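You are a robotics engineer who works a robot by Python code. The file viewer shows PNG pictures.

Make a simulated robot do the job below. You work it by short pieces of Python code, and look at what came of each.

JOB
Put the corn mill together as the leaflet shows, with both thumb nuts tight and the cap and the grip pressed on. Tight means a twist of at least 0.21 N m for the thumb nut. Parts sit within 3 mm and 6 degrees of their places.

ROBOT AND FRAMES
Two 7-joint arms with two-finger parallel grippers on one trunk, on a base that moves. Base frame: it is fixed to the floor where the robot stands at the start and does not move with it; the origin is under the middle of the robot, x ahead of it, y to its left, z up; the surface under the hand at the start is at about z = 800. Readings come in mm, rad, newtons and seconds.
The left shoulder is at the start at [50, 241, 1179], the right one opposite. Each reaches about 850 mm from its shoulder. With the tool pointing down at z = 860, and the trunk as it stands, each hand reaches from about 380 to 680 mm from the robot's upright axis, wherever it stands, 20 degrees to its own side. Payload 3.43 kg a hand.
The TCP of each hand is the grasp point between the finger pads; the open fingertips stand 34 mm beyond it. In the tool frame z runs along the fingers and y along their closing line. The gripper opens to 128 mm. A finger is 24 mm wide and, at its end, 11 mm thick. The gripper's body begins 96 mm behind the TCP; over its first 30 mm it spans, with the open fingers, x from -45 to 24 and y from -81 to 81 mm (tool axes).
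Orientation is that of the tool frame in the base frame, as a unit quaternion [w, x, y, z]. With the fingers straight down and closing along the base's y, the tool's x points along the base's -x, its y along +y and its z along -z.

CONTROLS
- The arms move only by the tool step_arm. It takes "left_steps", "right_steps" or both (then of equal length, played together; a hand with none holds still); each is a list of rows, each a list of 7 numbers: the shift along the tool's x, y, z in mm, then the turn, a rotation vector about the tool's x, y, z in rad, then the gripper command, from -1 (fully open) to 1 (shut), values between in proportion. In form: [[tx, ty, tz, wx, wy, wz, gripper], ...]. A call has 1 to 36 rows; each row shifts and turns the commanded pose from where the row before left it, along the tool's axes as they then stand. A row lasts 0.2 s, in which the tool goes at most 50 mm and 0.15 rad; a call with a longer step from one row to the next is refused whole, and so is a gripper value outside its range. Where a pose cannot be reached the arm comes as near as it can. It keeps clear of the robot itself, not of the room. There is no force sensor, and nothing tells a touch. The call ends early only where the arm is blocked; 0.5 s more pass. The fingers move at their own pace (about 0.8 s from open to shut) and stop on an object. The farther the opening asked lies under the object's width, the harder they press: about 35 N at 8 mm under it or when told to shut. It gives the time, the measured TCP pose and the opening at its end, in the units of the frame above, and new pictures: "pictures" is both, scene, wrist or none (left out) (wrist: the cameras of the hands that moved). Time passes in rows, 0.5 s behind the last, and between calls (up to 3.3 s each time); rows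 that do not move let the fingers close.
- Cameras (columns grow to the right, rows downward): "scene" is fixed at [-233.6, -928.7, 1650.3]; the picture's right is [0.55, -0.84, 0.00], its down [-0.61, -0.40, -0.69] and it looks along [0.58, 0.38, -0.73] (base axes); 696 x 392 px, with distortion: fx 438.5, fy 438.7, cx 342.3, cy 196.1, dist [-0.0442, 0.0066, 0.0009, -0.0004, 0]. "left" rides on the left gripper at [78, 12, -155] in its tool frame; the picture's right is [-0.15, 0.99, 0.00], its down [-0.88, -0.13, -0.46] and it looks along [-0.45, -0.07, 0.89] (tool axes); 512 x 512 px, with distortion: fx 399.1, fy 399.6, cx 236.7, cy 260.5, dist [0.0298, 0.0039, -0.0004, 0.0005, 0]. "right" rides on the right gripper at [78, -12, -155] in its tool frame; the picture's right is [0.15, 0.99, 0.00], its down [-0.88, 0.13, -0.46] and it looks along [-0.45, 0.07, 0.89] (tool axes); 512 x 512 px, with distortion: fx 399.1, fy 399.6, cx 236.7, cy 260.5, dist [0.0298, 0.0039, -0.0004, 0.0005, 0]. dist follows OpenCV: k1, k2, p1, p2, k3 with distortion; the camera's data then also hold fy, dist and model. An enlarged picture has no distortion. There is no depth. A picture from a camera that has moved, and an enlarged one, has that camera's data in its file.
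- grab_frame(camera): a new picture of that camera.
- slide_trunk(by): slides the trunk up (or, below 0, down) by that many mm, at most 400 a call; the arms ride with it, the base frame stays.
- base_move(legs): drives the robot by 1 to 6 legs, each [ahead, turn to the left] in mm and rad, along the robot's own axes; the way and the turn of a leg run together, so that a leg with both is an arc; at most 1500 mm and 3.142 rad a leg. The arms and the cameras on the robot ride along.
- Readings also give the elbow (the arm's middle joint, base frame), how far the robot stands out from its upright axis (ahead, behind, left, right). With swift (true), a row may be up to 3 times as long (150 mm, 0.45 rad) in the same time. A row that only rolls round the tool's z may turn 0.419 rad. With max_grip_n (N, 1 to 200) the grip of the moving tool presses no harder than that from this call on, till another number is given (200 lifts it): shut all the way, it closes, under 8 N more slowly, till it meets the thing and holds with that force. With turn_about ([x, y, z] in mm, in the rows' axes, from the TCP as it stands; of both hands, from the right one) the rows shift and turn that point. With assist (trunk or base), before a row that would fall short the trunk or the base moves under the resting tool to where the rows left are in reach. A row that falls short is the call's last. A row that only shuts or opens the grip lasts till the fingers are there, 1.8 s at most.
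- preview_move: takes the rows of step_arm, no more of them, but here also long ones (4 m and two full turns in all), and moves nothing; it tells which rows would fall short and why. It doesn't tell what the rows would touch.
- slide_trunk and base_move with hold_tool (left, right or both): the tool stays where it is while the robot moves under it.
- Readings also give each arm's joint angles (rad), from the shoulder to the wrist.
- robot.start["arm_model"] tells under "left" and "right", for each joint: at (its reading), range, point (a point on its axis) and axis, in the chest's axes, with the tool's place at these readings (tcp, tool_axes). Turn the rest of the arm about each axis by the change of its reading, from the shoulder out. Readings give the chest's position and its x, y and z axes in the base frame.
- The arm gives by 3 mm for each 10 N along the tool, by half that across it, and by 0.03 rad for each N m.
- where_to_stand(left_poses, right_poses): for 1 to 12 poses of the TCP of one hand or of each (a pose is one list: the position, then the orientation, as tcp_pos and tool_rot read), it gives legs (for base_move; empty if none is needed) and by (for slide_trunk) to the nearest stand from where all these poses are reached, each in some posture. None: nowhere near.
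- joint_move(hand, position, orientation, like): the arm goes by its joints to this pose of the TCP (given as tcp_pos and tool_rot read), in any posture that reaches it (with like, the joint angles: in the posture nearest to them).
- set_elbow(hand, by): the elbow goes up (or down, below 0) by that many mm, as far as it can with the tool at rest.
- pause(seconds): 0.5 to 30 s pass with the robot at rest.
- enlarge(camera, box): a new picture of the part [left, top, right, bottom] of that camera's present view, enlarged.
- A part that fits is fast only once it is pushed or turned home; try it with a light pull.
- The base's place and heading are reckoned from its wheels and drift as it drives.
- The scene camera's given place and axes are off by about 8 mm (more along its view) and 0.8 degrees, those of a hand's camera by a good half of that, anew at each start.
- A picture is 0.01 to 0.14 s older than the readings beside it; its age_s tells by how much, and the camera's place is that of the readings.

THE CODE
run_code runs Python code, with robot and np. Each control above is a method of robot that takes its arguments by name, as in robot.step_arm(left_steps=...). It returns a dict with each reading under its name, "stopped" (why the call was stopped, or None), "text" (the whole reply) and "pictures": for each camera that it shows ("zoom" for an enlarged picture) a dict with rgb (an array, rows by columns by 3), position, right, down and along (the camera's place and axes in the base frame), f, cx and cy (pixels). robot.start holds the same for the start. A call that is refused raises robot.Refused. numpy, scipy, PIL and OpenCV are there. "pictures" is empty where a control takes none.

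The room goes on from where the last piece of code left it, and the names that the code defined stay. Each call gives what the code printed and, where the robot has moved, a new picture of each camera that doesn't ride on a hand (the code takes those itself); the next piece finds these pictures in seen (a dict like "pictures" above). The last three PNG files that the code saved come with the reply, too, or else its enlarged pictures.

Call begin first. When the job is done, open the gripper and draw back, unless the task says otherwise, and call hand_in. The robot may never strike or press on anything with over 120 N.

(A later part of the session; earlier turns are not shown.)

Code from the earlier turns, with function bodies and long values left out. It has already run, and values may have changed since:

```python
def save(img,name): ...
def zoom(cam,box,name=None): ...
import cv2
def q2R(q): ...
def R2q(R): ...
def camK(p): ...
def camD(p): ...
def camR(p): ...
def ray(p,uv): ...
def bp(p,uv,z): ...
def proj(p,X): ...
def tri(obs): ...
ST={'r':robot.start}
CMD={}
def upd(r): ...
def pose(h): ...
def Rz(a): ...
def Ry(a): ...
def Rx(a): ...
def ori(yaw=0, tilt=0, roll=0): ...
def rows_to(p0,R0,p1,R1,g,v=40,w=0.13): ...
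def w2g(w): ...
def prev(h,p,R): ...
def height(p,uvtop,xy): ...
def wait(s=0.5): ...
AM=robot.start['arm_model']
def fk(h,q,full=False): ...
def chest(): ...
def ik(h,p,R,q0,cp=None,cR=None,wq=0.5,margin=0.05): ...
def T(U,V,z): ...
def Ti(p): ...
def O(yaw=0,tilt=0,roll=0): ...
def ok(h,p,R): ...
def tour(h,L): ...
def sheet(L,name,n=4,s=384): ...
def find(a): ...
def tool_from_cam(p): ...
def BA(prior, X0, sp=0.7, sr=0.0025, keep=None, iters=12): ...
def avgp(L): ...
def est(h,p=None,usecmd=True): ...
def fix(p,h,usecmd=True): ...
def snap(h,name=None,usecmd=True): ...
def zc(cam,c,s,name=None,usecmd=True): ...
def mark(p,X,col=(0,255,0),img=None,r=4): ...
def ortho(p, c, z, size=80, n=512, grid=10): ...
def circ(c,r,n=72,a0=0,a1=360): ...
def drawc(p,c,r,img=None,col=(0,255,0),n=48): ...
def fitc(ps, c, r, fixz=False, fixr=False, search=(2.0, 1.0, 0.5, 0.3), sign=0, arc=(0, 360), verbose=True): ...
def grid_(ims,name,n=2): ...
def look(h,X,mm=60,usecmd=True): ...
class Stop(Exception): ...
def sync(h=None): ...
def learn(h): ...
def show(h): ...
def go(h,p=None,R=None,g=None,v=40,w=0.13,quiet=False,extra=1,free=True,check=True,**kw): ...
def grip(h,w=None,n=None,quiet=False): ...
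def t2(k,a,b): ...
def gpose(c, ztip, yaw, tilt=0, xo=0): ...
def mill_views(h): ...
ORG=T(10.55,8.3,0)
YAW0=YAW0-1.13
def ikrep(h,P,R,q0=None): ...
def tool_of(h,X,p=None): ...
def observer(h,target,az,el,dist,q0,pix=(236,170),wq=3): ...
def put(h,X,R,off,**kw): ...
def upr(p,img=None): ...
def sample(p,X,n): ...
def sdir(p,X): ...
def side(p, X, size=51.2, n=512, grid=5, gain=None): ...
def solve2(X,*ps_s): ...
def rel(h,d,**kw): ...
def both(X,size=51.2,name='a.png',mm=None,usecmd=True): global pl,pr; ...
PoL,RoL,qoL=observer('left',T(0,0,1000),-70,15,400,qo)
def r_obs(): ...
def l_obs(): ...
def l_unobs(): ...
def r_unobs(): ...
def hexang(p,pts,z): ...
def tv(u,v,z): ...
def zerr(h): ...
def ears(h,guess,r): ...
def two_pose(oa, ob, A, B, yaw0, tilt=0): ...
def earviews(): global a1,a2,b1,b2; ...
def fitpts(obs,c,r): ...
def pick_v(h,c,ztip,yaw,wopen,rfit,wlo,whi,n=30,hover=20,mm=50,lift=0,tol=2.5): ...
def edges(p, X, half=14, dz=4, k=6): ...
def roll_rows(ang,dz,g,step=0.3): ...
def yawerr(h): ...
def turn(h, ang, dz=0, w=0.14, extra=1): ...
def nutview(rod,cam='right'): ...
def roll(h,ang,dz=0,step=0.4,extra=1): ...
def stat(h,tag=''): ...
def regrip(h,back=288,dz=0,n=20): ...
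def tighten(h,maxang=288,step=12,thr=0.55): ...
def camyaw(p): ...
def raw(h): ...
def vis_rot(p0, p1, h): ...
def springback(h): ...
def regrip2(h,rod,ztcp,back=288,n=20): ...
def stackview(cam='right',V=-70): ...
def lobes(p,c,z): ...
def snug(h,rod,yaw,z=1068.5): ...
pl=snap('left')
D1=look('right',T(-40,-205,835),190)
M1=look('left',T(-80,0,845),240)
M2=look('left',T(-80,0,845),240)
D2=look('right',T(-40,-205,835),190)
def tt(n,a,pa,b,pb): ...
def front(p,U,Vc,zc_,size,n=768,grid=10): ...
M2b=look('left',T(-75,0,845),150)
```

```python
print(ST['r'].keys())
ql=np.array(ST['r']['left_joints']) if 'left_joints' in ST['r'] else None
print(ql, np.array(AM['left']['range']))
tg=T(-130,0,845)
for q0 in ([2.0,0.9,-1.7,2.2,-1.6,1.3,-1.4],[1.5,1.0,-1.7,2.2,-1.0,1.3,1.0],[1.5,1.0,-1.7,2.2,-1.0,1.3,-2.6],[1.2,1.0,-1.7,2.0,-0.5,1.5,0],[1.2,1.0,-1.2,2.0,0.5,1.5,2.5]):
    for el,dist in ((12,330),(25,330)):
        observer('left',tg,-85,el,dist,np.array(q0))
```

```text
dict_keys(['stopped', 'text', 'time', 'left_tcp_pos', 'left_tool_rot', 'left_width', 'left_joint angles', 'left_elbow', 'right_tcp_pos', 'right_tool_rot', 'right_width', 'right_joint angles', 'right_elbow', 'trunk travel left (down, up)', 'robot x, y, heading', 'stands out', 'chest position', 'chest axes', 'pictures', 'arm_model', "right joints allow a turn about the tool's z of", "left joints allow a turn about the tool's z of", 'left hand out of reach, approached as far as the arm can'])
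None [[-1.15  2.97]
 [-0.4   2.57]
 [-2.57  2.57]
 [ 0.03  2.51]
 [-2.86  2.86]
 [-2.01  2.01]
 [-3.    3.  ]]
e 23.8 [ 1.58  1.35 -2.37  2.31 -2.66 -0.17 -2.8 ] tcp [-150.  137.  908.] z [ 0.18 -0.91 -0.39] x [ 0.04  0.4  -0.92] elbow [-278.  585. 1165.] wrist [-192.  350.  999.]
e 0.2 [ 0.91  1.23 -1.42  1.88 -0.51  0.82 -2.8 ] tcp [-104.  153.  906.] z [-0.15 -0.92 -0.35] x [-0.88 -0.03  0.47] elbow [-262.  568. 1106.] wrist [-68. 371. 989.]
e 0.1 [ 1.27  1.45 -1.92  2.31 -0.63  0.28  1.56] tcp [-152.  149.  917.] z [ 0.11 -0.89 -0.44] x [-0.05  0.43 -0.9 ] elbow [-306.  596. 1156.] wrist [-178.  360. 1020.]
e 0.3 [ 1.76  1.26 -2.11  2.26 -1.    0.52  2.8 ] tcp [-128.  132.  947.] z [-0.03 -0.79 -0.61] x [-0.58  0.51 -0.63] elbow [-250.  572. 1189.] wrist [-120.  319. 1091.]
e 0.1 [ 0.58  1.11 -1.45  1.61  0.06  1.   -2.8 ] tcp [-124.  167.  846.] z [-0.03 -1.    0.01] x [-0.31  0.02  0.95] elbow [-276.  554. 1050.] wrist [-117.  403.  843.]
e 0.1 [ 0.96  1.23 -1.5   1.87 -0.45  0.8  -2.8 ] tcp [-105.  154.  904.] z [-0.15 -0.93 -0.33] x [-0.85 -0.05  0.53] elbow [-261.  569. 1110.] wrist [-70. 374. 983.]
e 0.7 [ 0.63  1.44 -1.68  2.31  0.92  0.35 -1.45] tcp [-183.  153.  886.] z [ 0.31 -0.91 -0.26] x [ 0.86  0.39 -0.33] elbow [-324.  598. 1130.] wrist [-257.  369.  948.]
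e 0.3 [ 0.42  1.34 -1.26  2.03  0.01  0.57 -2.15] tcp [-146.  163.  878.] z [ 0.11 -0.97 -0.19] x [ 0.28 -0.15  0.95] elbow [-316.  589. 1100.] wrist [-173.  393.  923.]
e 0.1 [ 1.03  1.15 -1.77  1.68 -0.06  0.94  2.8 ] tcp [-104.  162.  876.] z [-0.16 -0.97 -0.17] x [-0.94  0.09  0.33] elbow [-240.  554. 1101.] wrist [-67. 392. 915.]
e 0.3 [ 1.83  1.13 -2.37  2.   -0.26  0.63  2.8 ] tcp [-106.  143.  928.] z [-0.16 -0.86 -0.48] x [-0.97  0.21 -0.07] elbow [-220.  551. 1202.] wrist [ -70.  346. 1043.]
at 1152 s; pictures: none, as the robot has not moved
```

```python
PdL,RdL,qd=observer('left',tg,-86,19,400,np.array([0.95,1.23,-1.45,1.88,-0.5,0.82,-2.6]),pix=(236,150))
print((Rz(-YAW0)@RdL).round(2))
go('left',T(-180,80,1040),O(-15,22),g=-1,quiet=True)
go('left',T(-110,220,1080),O(-30,30),quiet=True)
go('left',PdL+[0,0,100],RdL)
go('left',PdL,RdL); wait()
pl=look('left',tg,220)
grid_([side(pl,tg,204.8,grid=10),snap('left')['rgb']],'a.png')
```

```text
e 0.0 [ 0.76  1.36 -1.46  1.73 -0.13  1.02 -2.8 ] tcp [-111.  234.  892.] z [-0.07 -0.98 -0.19] x [-0.57 -0.11  0.81] elbow [-298.  588. 1119.] wrist [-94. 465. 936.]
[[-0.57 -0.82 -0.07]
 [-0.11  0.16 -0.98]
 [ 0.81 -0.55 -0.19]]
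Traceback (most recent call last):
  File "code166", line 3, in <module>
    go('left',T(-180,80,1040),O(-15,22),g=-1,quiet=True)
    ~~^^^^^^^^^^^^^^^^^^^^^^^^^^^^^^^^^^^^^^^^^^^^^^^^^^
  File "code25", line 23, in go
    sync(h); raise Stop(str(r['stopped'])+' | '+r['text'])
             ^^^^^^^^^^^^^^^^^^^^^^^^^^^^^^^^^^^^^^^^^^^^^
Stop: None | time: 1153.6
left_tcp_pos: [326.2, -443.4, 998.4]
left_tool_rot: [0.184, 0.224, 0.956, -0.045]
left_width: 127.4
left_joint angles: [1.998, 0.197, -1.71, 2.309, -1.628, 1.435, -1.044]
left_elbow: [462.1, -210.6, 1305.8]
left hand out of reach, approached as far as the arm can: row 2 (row 2: the arm would meet the robot's body; short by 22.0 mm and 0.035 rad)
right_tcp_pos: [315.8, -740.7, 960.1]
right_tool_rot: [0.174, -0.071, 0.982, 0.011]
right_width: 127.6
right_joint angles: [1.611, 1.269, -1.607, 2.194, -1.684, 1.239, -2.784]
right_elbow: [-40.8, -873.4, 1184.0]
left joints allow a turn about the tool's z of: [1.92, -4.014]
trunk travel left (down, up): [-351.0, 50.0]
robot x, y, heading: [42.3, -323.4, -0.439]
stands out: [485.0, 280.0, 348.0, 594.0]
chest position: [42.7, -325.3, 1178.9]
chest axes: [[0.9035, -0.4285, 0.0], [0.4285, 0.9035, 0.0001], [0.0, -0.0001, 1.0]]
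at 1154 s; pictures: scene
```

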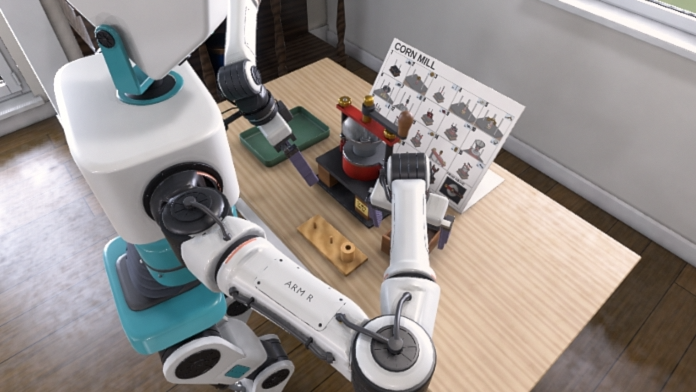

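```python
show('left')
go('left',T(-140,130,1030),O(-15,10),g=-1)
go('left',T(-90,230,1060),O(-20,10))
print(robot.preview_move(left_steps=rows_to(*CMD['left'],PdL+[0,0,100],RdL,-1,40,0.13))['text'])
```

```text
left UVz [-184.74   38.43  998.4 ] err [0. 0. 0.] rot [0. 0. 0.] w 127.4 q [ 2.    0.2  -1.71  2.31 -1.63  1.44 -1.04]
left UVz [-142.21  129.91 1029.3 ] err [-2.21 -0.09 -0.7 ] rot [-0.25 -0.14 -0.19] w 127.4 q [ 1.99  0.66 -1.67  2.3  -1.39  1.46 -1.64]
left UVz [ -89.84  230.05 1061.5 ] err [0.16 0.05 1.5 ] rot [ 0.24 -0.38  0.16] w 127.4 q [ 2.01  1.03 -1.64  2.24 -1.36  1.59 -2.13]
every row is in reach
at 1156 s; pictures: scene
```

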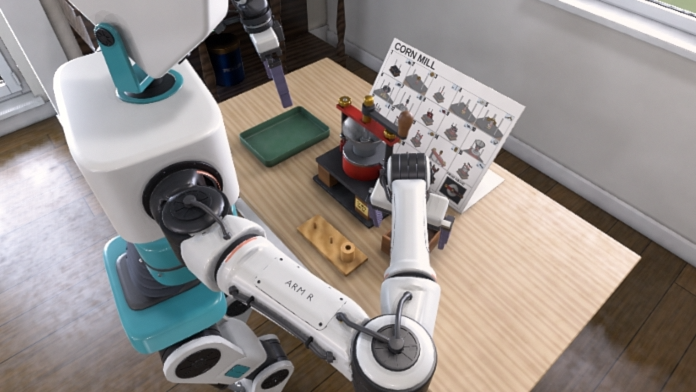

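```python
go('left',PdL+[0,0,130],RdL)
go('left',PdL+[0,0,45],RdL,v=25); wait()
pl=look('left',tg,220)
grid_([side(pl,tg,204.8,grid=10),snap('left')['rgb']],'a.png')
print(Ti(pl['position']))
```

```text
left UVz [-109.77  234.98 1021.  ] err [ 0.87  1.41 -0.5 ] rot [ 0.02 -0.07  0.33] w 127.4 q [ 1.4   1.57 -1.78  1.98 -0.17  1.02 -2.47]
left UVz [-111.19  233.1   937.3 ] err [-0.55 -0.48  0.8 ] rot [ 0.13 -0.12  0.17] w 127.4 q [ 1.25  1.43 -1.91  1.83 -0.06  1.   -2.78]
[-157.17  376.6  1021.1 ]
at 1161 s; pictures: scene, a.png
```

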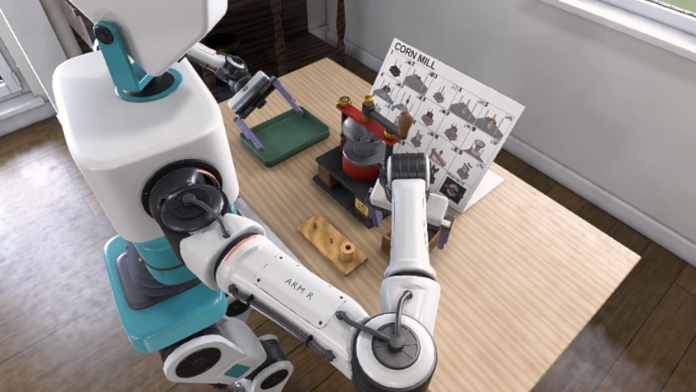

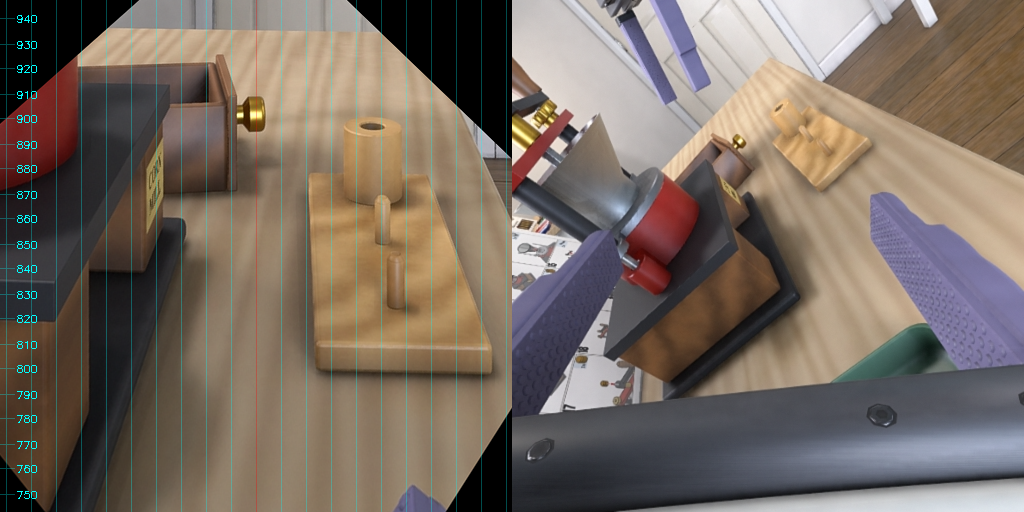

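```python
def prof(p,V,Uc,zc_,size,n=768,grid=10,gam=0.7):
    a=(np.arange(n)-n/2)*size/n
    UU,ZZ=np.meshgrid(Uc-a,zc_-a)
    W=np.stack([UU,np.full_like(UU,V),ZZ],-1).reshape(-1,3)@Rz(YAW0).T+ORG
    img=sample(p,W,n); img=(255*(img/255.)**gam).astype(np.uint8); ov=img.copy(); k=n/size
    for g in np.arange(np.ceil((Uc-size/2)/grid)*grid,Uc+size/2,grid):
        i=int(round(n/2-(g-Uc)*k)); cv2.line(ov,(i,0),(i,n),(0,255,255),1)
        for im in (img,ov): cv2.putText(im,'%d'%g,(i+2,n-4),0,.35,(0,255,255),1)
    for g in np.arange(np.ceil((zc_-size/2)/grid)*grid,zc_+size/2,grid):
        i=int(round(n/2-(g-zc_)*k)); cv2.line(ov,(0,i),(n,i),(0,255,255),1)
        for im in (img,ov): cv2.putText(im,'%d'%g,(2,i-2),0,.4,(0,255,255),1)
    return cv2.addWeighted(img,.75,ov,.25,0)
pl=look('left',tg,220)
save(np.hstack([prof(pl,-31,-135,840,153.6),prof(pl,50,-125,840,153.6)]),'a.png')
# drawer frame
yd=10.7
FC=np.array([-95.3,-224.3])   # front face centre (U,V)
e1=np.array([np.cos(np.radians(yd)),np.sin(np.radians(yd))])
c=FC+38*e1
Rd=O(yd,22)
Pd=T(c[0],c[1],820)-Rd@np.array([0,0,34.])
print(Ti(Pd))
go('right',Pd-Rd[:,2]*60,Rd,g=-1); wait()
D3=look('right',T(-50,-215,845),190)
save(ortho(D3,(-45,-212),851.8,192,768),'b.png')
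```

```text
[ -70.48 -219.61  851.52]
right UVz [ -93.28 -223.37  905.4 ] err [-0.72  0.41 -1.76] rot [ 0.09 -0.04  0.  ] w 127.6 q [ 1.47  1.14 -1.68  2.21 -2.    1.16 -2.32]
at 1163 s; pictures: scene, a.png, b.png
```

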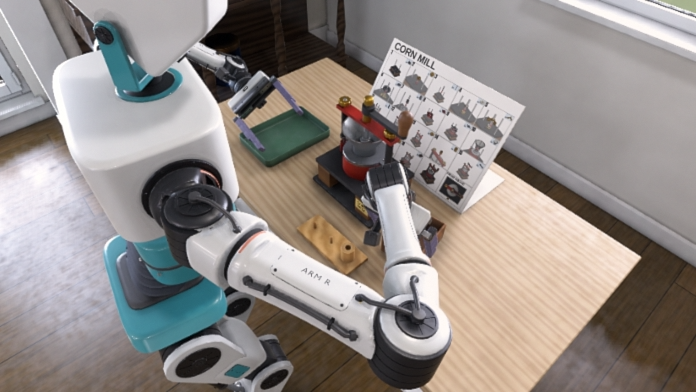

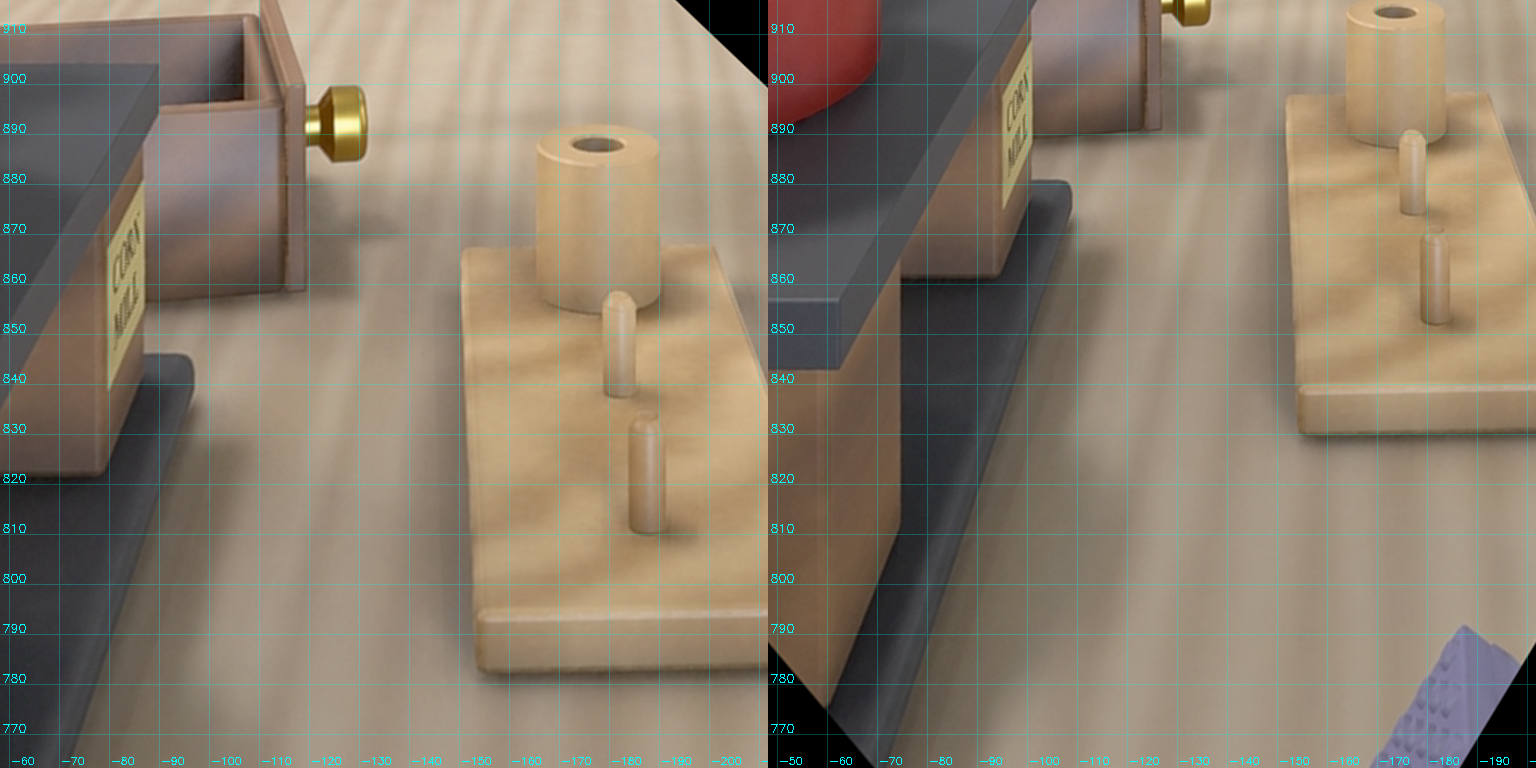

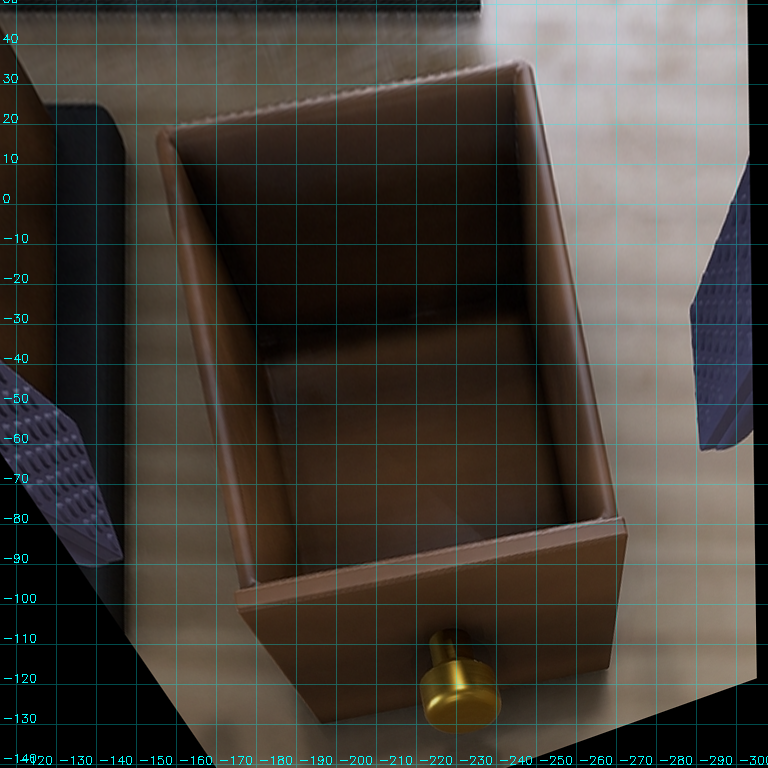

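```python
go('right',Pd+tv(0,0.5,0),Rd,v=15,g=w2g(118))
grip('right',n=45); wait()
D4=look('right',T(-50,-215,845),190)
save(np.hstack([ortho(D4,(-45,-212),851.8,192,768),cv2.resize(upr(snap('right')),(768,768))]),'b.png')
show('right')
```

```text
right UVz [ -70.52 -218.5   851.3 ] err [-0.05  0.61 -0.22] rot [0.07 0.07 0.  ] w 117.8 q [ 1.36  1.04 -1.72  2.07 -2.12  1.06 -2.31]
right UVz [ -70.37 -219.7   851.7 ] err [ 0.11 -0.69  0.21] rot [0.06 0.06 0.  ] w 96.2 q [ 1.36  1.04 -1.72  2.07 -2.12  1.06 -2.31]
right UVz [ -70.37 -219.7   851.7 ] err [ 0.11 -0.69  0.21] rot [0.06 0.06 0.  ] w 96.2 q [ 1.36  1.04 -1.72  2.07 -2.12  1.06 -2.31]
at 1166 s; pictures: scene, b.png
```

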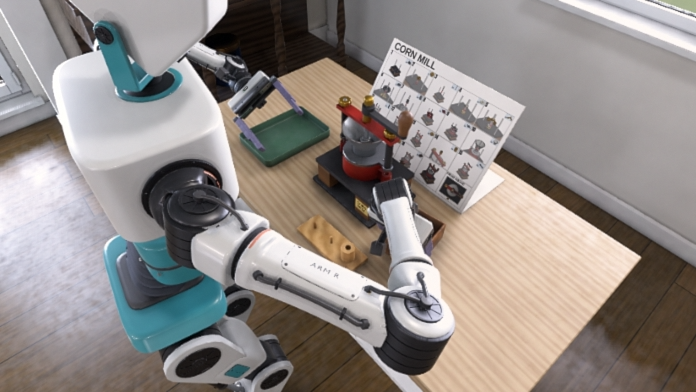

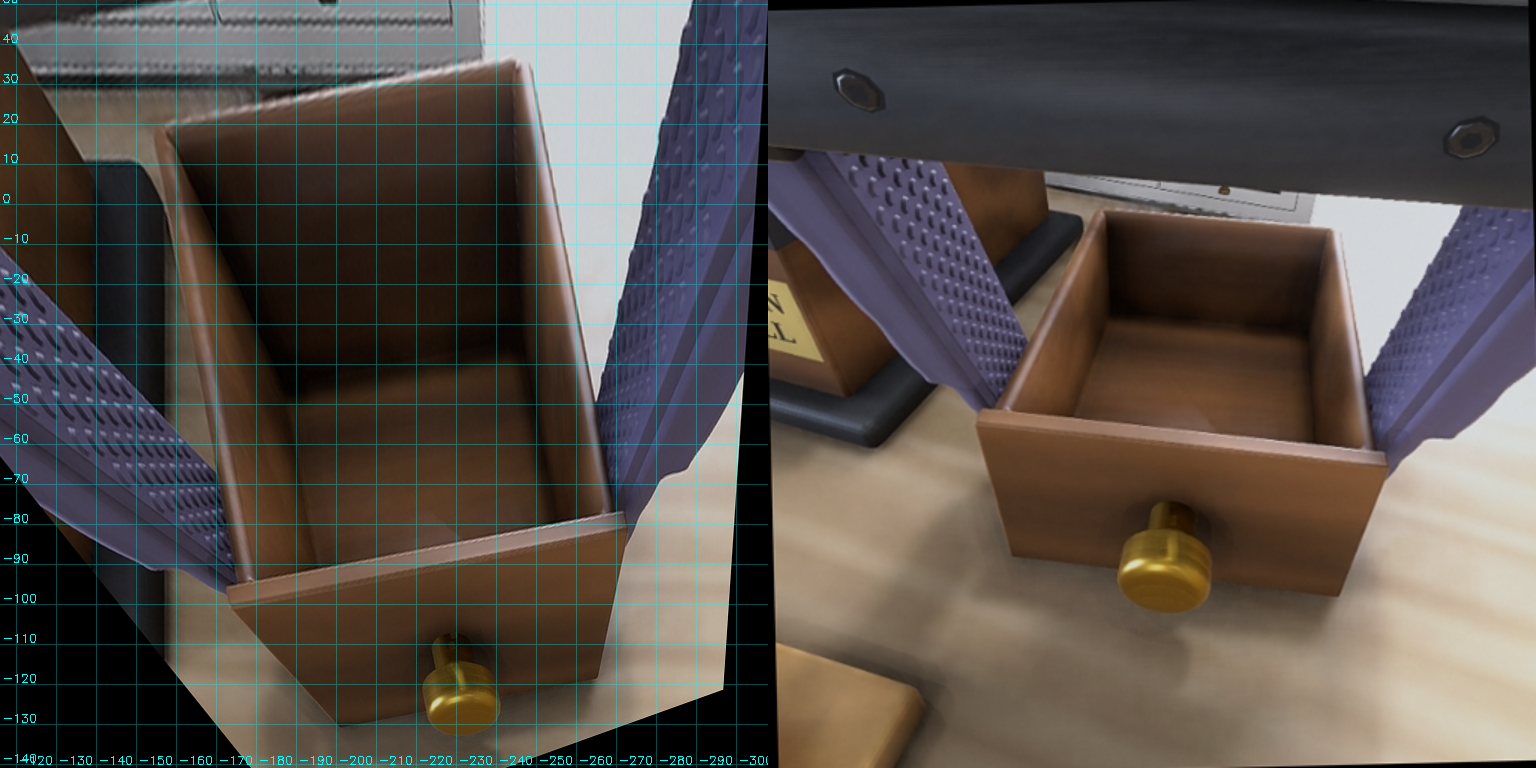

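```python
B0=T(28.0,-201.2,800)
offB=CMD['right'][1].T@(B0-CMD['right'][0]); print(offB)
def dput(U,V,z,th,yaw=0,**kw): return put('right',T(U,V,z),O(yaw,22-th),offB,**kw)
dput(28,-201.2,830,0,10.7,v=15)
dput(10,-205,878,6,8,v=25)
dput(-102,-205,878,12,0)
dput(-102,0,878,12,0,v=30); wait()
pl=look('left',T(-140,0,880),240)
pr=look('right',T(-100,0,880),190)
save(np.hstack([prof(pl,48,-140,880,204.8),cv2.resize(upr(snap('right')),(768,768))]),'a.png')
```

```text
[-73.52  -0.79  85.22]
right UVz [ -71.29 -219.77  881.4 ] err [-0.8  -0.76 -0.07] rot [0.07 0.07 0.  ] w 96.2 q [ 1.41  1.06 -1.68  2.1  -2.04  1.12 -2.33]
right UVz [ -83.69 -217.71  940.6 ] err [-0.34 -0.39  0.95] rot [-0.2   0.06 -0.06] w 96.2 q [ 1.59  1.03 -1.64  2.12 -1.79  1.33 -2.32]
right UVz [-188.68 -203.49  951.3 ] err [0.52 0.72 2.14] rot [0.02 0.26 0.03] w 96.2 q [ 1.64  1.14 -1.64  2.43 -1.71  1.48 -2.  ]
right UVz [-188.57    1.41  948.4 ] err [ 0.63  0.62 -0.76] rot [ 0.08 -0.07 -0.08] w 96.2 q [ 1.6   0.31 -1.61  2.23 -1.74  1.56 -1.37]
at 1171 s; pictures: scene, a.png
```

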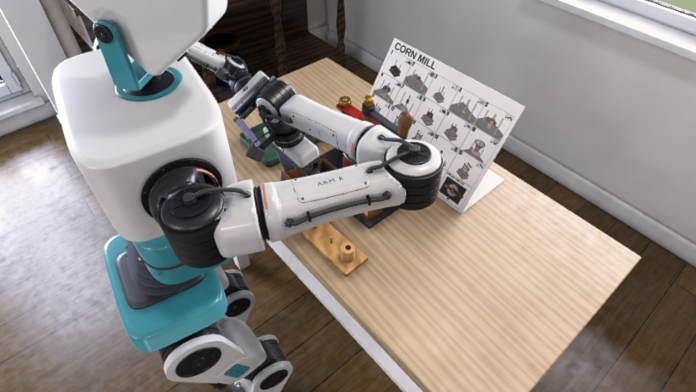

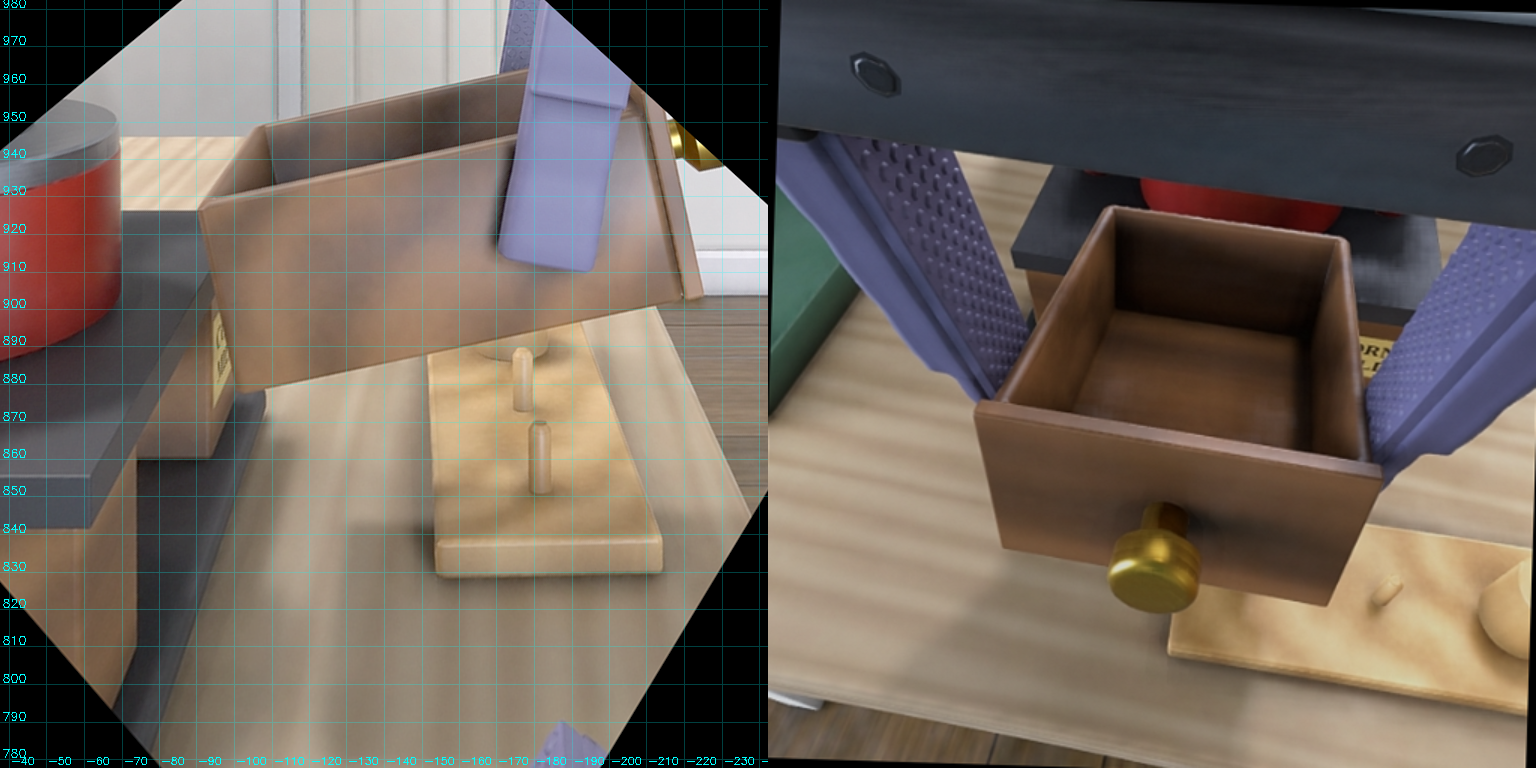

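```python
dput(-98,0,835,12,v=15)
dput(-91,0,820,12,v=6); wait()
pl=look('left',T(-140,0,850),240)
pr=look('right',T(-80,0,860),170)
save(np.hstack([prof(pl,48,-140,850,192),prof(pl,-31,-140,850,192)]),'a.png')
save(np.hstack([ortho(pr,(-100,0),871.3,153.6,768),cv2.resize(upr(pr),(768,768))]),'b.png')
```

```text
right UVz [-185.11    1.7   905.9 ] err [ 0.09  0.91 -0.26] rot [ 0.07 -0.07  0.03] w 96.2 q [ 1.53  0.31 -1.69  2.21 -1.85  1.52 -1.38]
right UVz [-177.57    1.96  891.  ] err [ 0.63  1.17 -0.16] rot [ 0.07 -0.07  0.03] w 96.2 q [ 1.51  0.31 -1.72  2.18 -1.89  1.49 -1.4 ]
at 1174 s; pictures: scene, a.png, b.png
```

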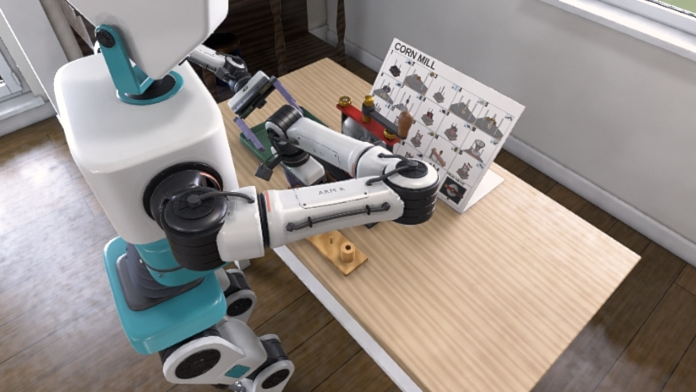

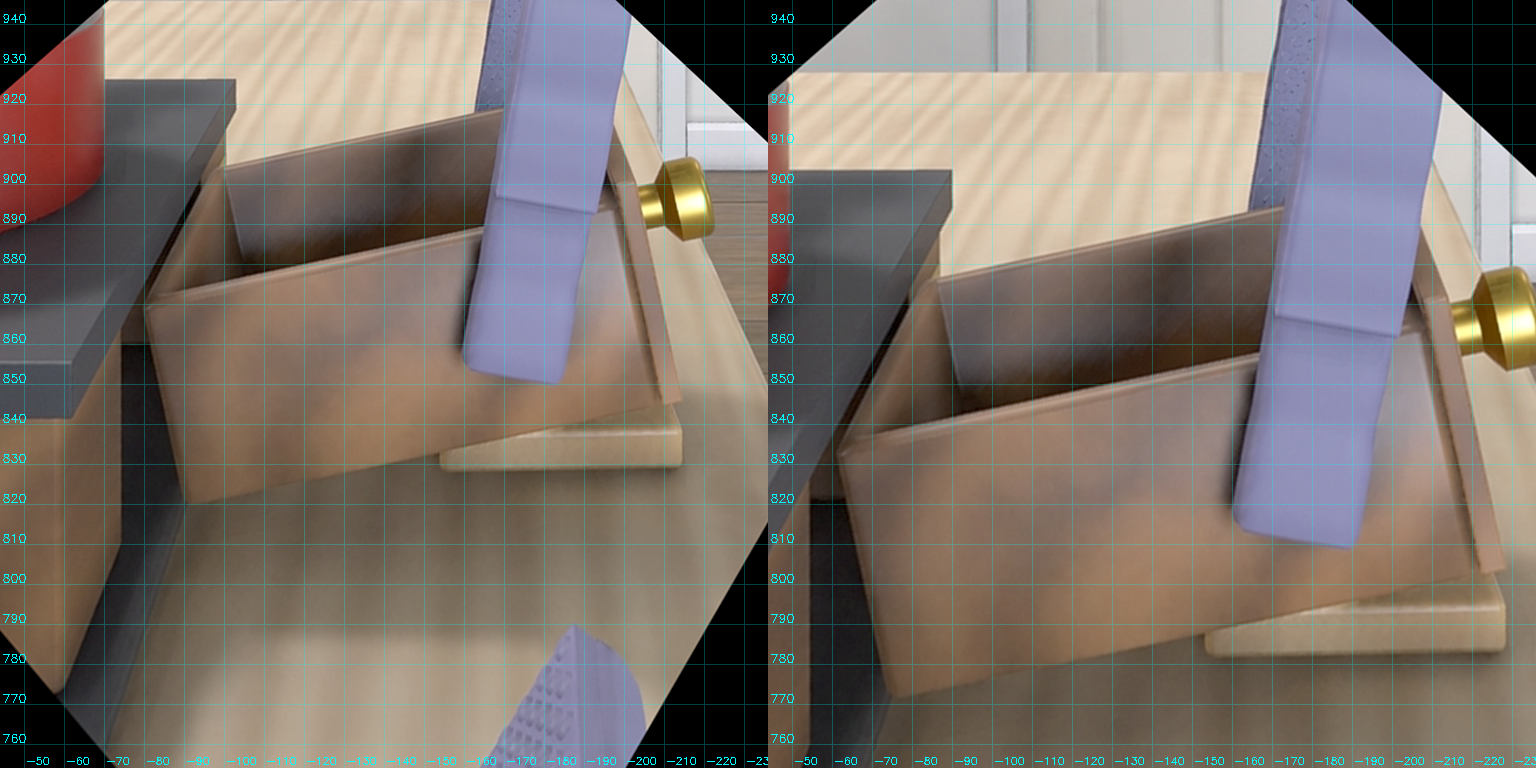

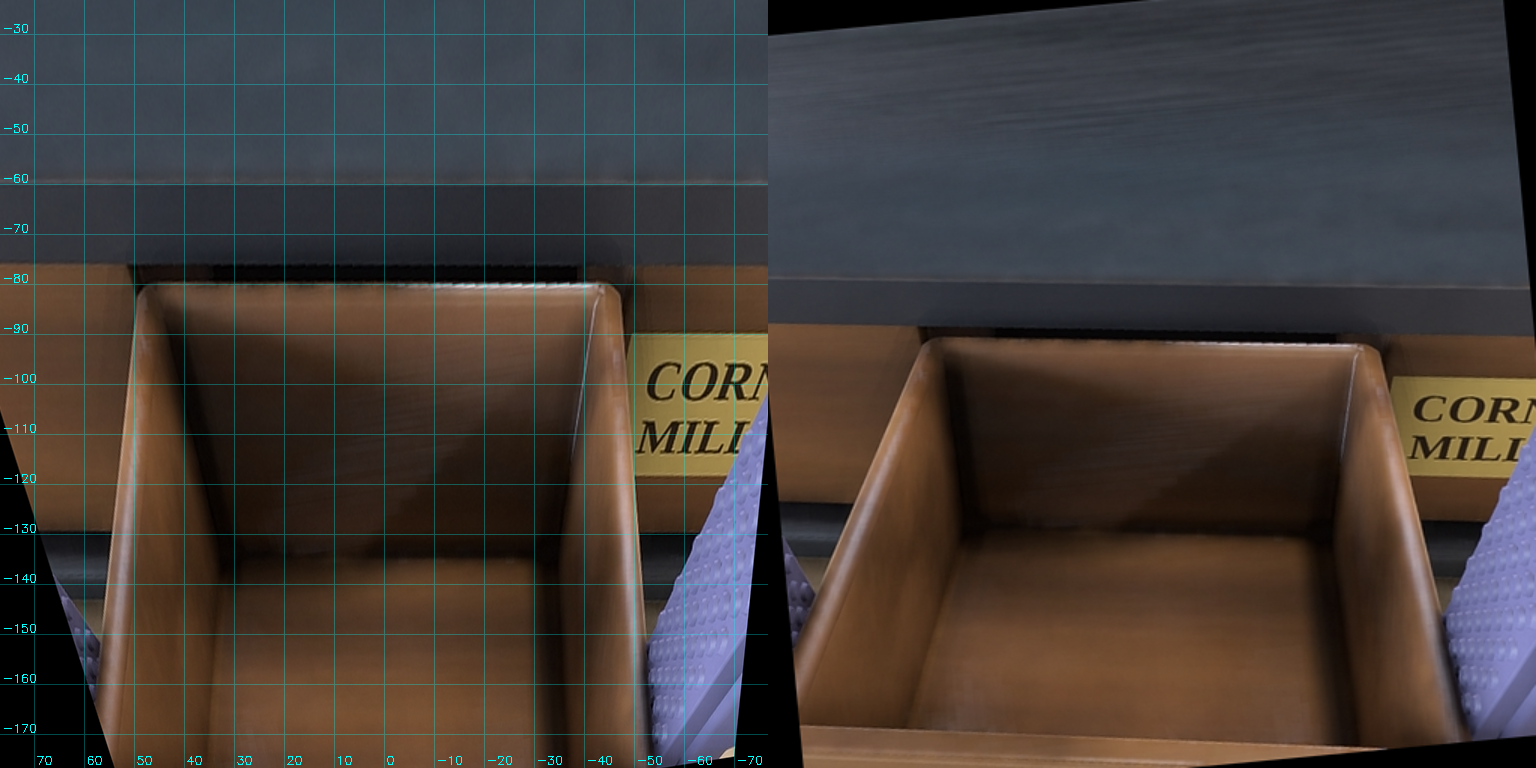

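```python
V0=-0.5
def chk(h='right'):
    e=Rz(-YAW0)@(pose(h)[0]-CMD[h][0]); return np.abs(e).max()
for U,z,th in ((-87,816,12),(-79,815,12),(-71,814.3,11.5),(-63,813.7,10.8)):
    dput(U,V0,z,th,v=3,free=False)
    if chk()>2.6: print('contact?'); break
wait()
pl=look('left',T(-140,0,850),240)
pr=look('right',T(-80,0,860),170)
save(np.hstack([prof(pl,48,-140,850,192),ortho(pr,(-100,0),871.3,153.6,768)]),'a.png')
```

```text
right UVz [-174.21    0.14  888.1 ] err [-0.02 -0.15  0.94] rot [0.05 0.04 0.03] w 96.2 q [ 1.5   0.32 -1.73  2.17 -1.9   1.48 -1.42]
right UVz [-166.51    0.55  885.7 ] err [-0.32  0.26 -0.46] rot [ 0.08 -0.07 -0.08] w 96.2 q [ 1.5   0.32 -1.73  2.14 -1.9   1.48 -1.44]
right UVz [-158.84    1.05  885.2 ] err [-0.02  0.76  0.5 ] rot [ 0.04 -0.17  0.01] w 96.2 q [ 1.5   0.32 -1.73  2.13 -1.91  1.47 -1.46]
right UVz [-151.38    0.87  884.3 ] err [0.29 0.58 1.28] rot [-0.28  0.26  0.1 ] w 96.2 q [ 1.5   0.31 -1.74  2.1  -1.91  1.47 -1.47]
at 1178 s; pictures: scene, a.png
```

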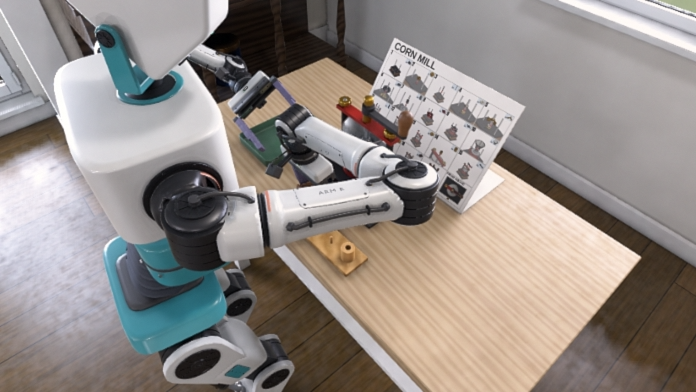

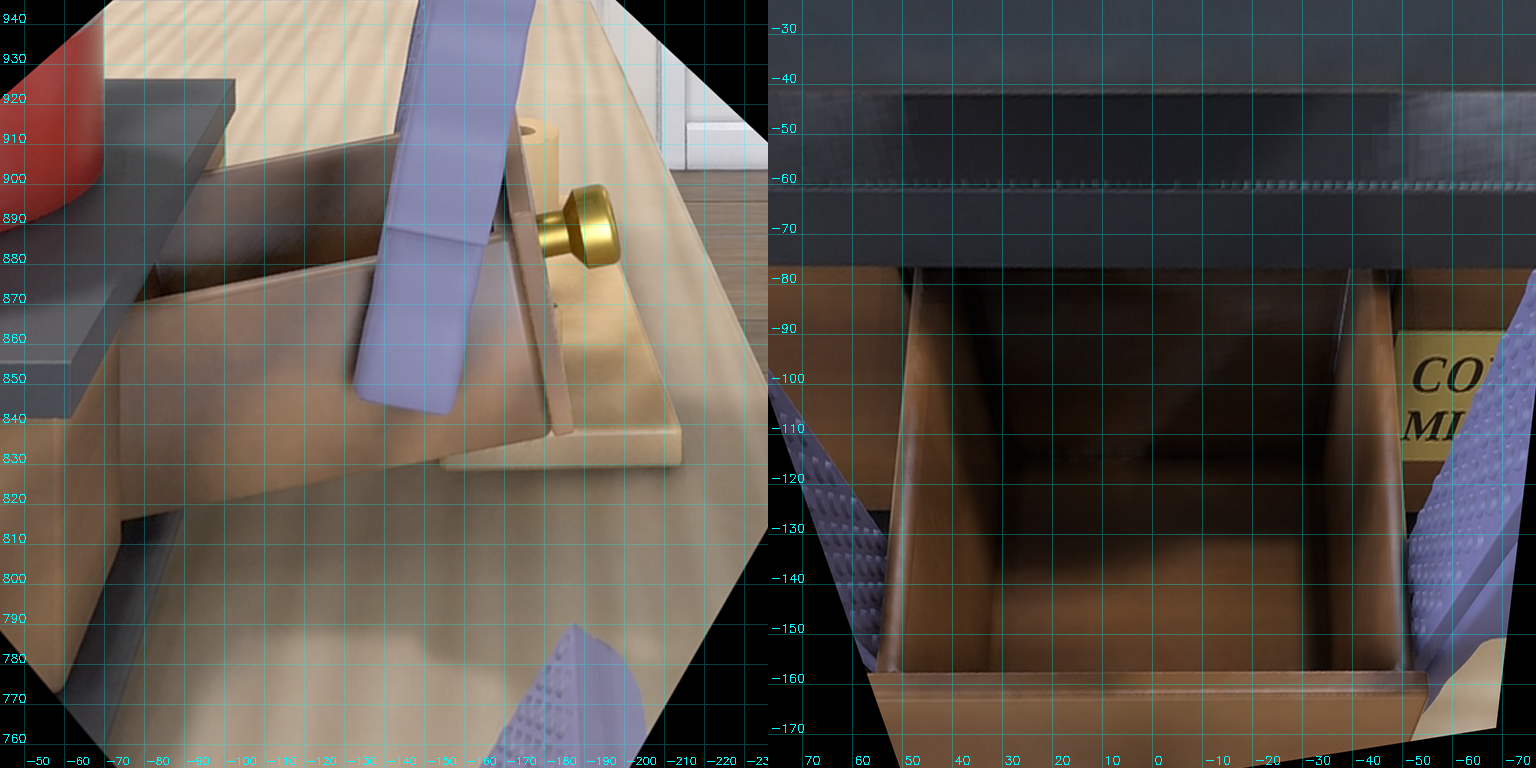

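```python
for U,z,th in ((-57,813.0,10.2),(-52,812.8,8.8),(-48,812.8,5),(-44,812.8,0.5)):
    dput(U,V0,z,th,v=3,w=0.02,free=False)
    if chk()>2.8: print('contact?'); break
wait()
pl=look('left',T(-140,0,850),240)
pr=look('right',T(-80,0,860),170)
save(np.hstack([prof(pl,48,-140,850,192),ortho(pr,(-110,0),865,153.6,768)]),'a.png')
```

```text
right UVz [-146.47   -0.91  881.9 ] err [-0.08 -1.2   0.51] rot [-0.   -0.15 -0.01] w 96.2 q [ 1.5   0.32 -1.74  2.1  -1.93  1.46 -1.48]
right UVz [-143.63    0.77  879.7 ] err [-0.6   0.48  0.72] rot [-0.32  0.27 -0.06] w 96.2 q [ 1.5   0.31 -1.75  2.1  -1.96  1.46 -1.47]
right UVz [-142.91    0.46  873.  ] err [0.31 0.17 0.2 ] rot [-0.2   0.12 -0.12] w 96.2 q [ 1.49  0.31 -1.79  2.14 -2.06  1.46 -1.4 ]
right UVz [-142.61   -0.91  865.3 ] err [ 1.02 -1.2   0.15] rot [-0.03  0.06  0.02] w 96.2 q [ 1.47  0.3  -1.84  2.18 -2.19  1.47 -1.33]
at 1182 s; pictures: scene, a.png
```

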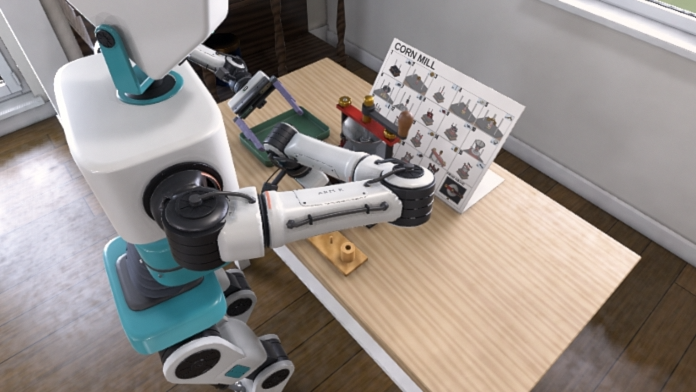

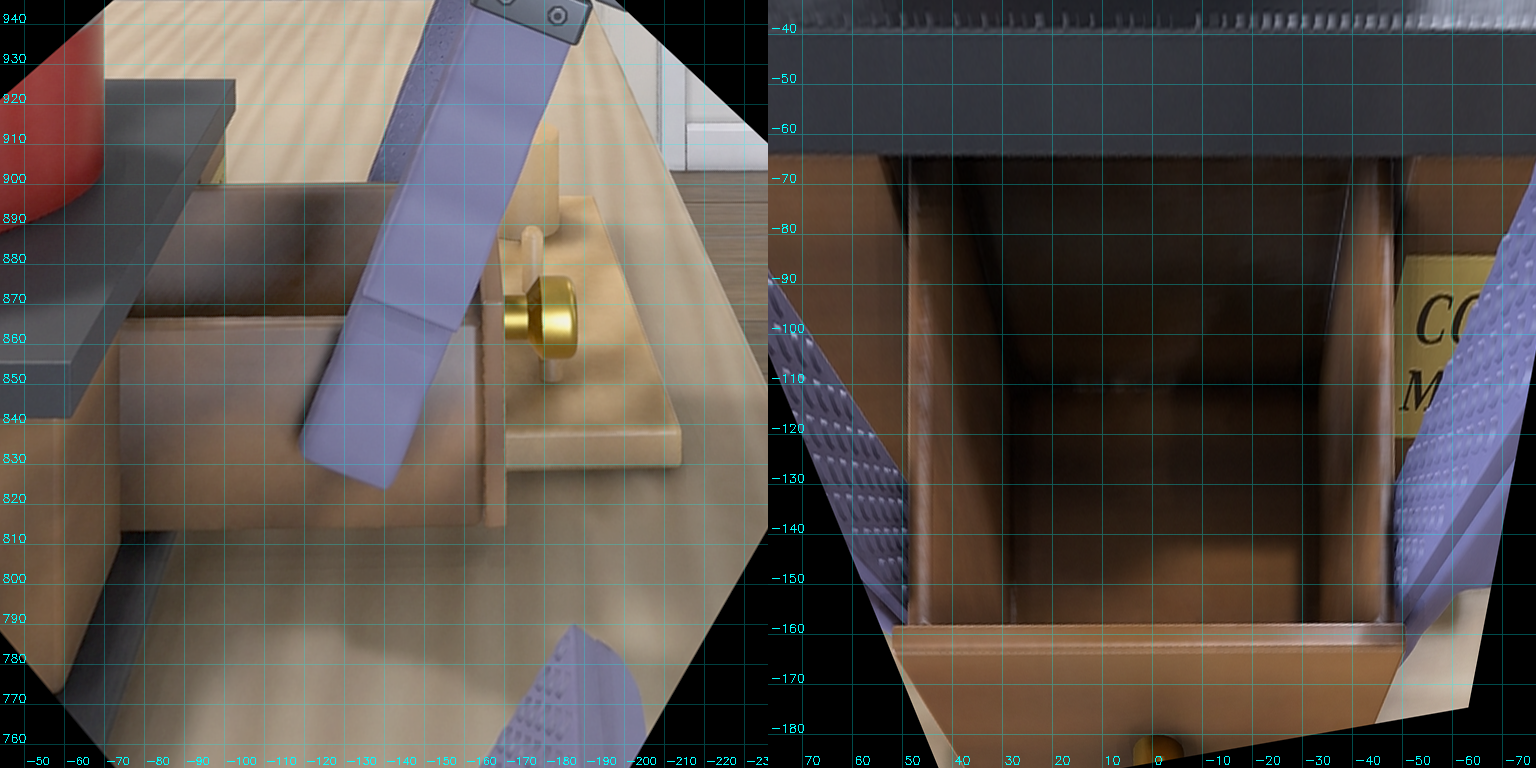

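```python
for U,z,th in ((-32,812.8,0.3),(-20,812.8,0.2),(-8,812.3,0)):
    dput(U,V0,z,th,v=5,w=0.02,free=False)
    if chk()>2.8: raise Stop('contact?')
grip('right',116); wait()
rel('right',-CMD['right'][1][:,2]*62,v=15,free=True); wait()
pl=look('left',T(-140,0,850),240)
pr=look('right',T(-100,0,850),170)
save(np.hstack([prof(pl,48,-140,850,192),ortho(pr,(-110,0),864,153.6,768)]),'a.png')
```

```text
right UVz [-130.83   -0.55  864.4 ] err [ 0.99 -0.83 -0.4 ] rot [-0.03  0.26  0.02] w 96.2 q [ 1.48  0.3  -1.83  2.14 -2.18  1.45 -1.36]
right UVz [-119.59   -0.44  865.7 ] err [ 0.32 -0.73  1.08] rot [-0.06 -0.24 -0.01] w 96.2 q [ 1.48  0.3  -1.83  2.11 -2.18  1.43 -1.39]
right UVz [-108.57    0.01  862.7 ] err [-0.48 -0.28 -1.07] rot [-0.06 -0.04 -0.01] w 96.2 q [ 1.48  0.3  -1.83  2.07 -2.17  1.41 -1.42]
right UVz [-108.57    0.01  862.9 ] err [-0.48 -0.28 -0.87] rot [-0.06 -0.04 -0.01] w 116.0 q [ 1.48  0.3  -1.83  2.07 -2.17  1.41 -1.42]
right UVz [-131.68    0.56  922.4 ] err [-0.36  0.27  1.14] rot [-0.06 -0.04 -0.01] w 116.0 q [ 1.58  0.32 -1.72  2.2  -2.03  1.52 -1.38]
at 1188 s; pictures: scene, a.png
```

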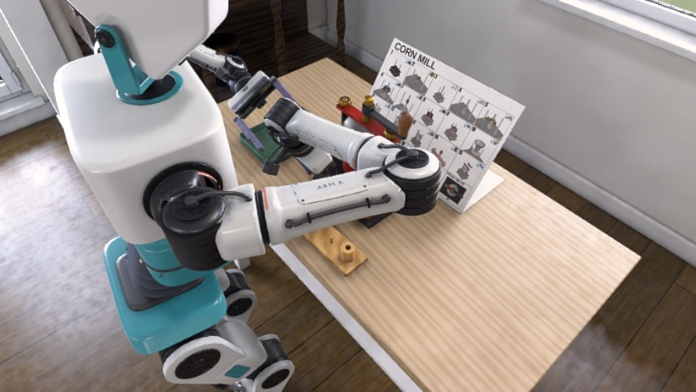

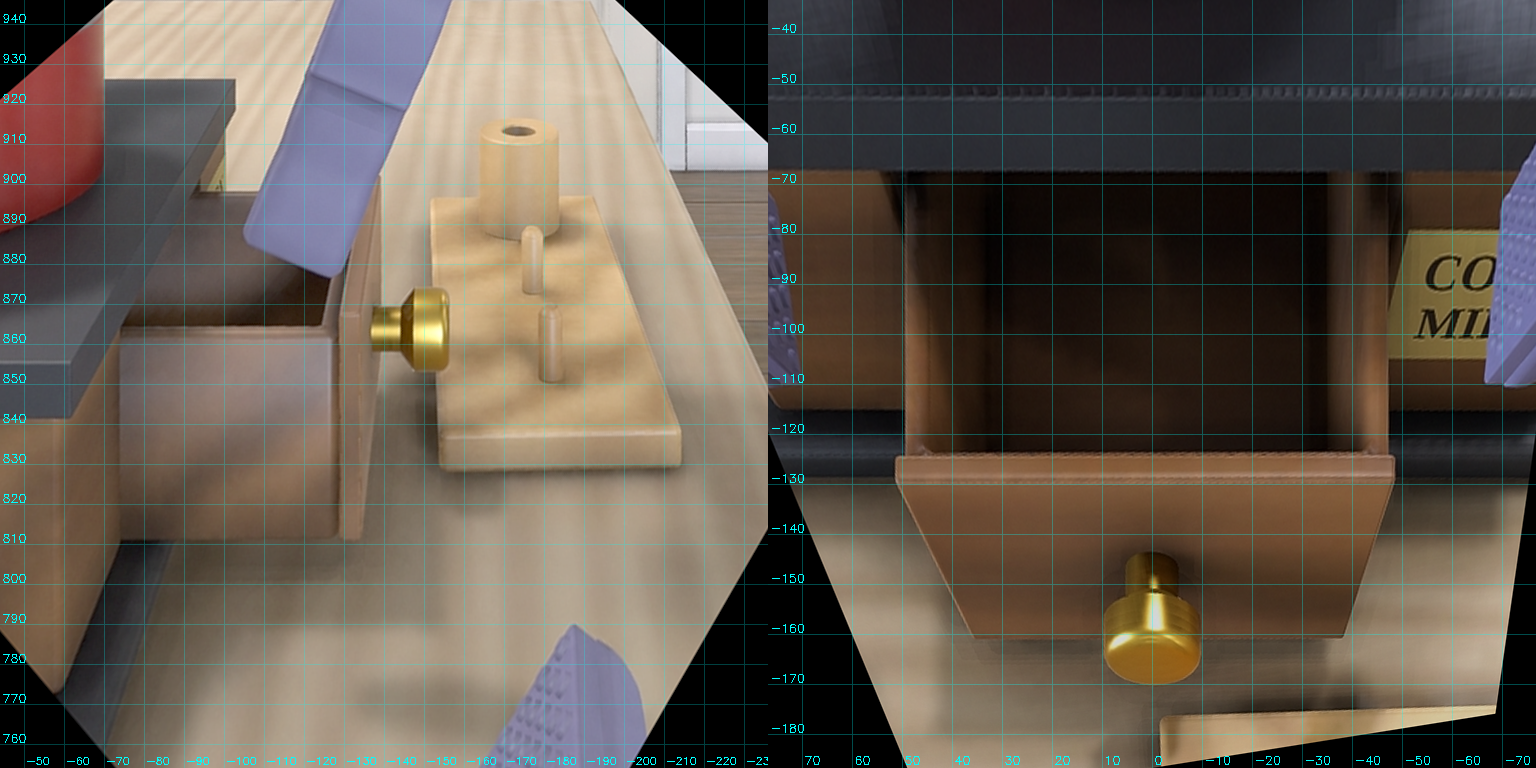

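```python
Rp=O(0,17)
cor=np.array([-12,0,34.])   # leading fingertip corner
put('right',T(-150,0.5,895),Rp,cor,v=15)
grip('right',n=20)
put('right',T(-163,0.5,880),Rp,cor,v=15)
put('right',T(-163,0.5,839),Rp,cor,v=10); wait()
pl=look('left',T(-140,0,850),240)
save(np.hstack([prof(pl,0,-140,850,192),prof(pl,49,-140,850,192)]),'a.png')
```

```text
right UVz [-173.35    0.39  924.9 ] err [-1.94 -0.11  0.89] rot [-0.09  0.02  0.01] w 116.0 q [ 1.57  0.31 -1.69  2.26 -1.93  1.55 -1.32]
right UVz [-170.37    0.55  923.4 ] err [ 1.33  0.06 -0.74] rot [0.   0.15 0.14] w 0.2 q [ 1.58  0.31 -1.69  2.26 -1.93  1.55 -1.33]
right UVz [-184.57    0.93  908.8 ] err [-0.15  0.43 -0.21] rot [-0.22  0.12 -0.01] w 0.2 q [ 1.55  0.3  -1.72  2.29 -1.98  1.55 -1.28]
right UVz [-183.37    0.76  867.3 ] err [ 1.05  0.26 -0.71] rot [-0.01  0.03  0.25] w 0.2 q [ 1.47  0.29 -1.82  2.26 -2.11  1.5  -1.27]
at 1197 s; pictures: scene, a.png
```

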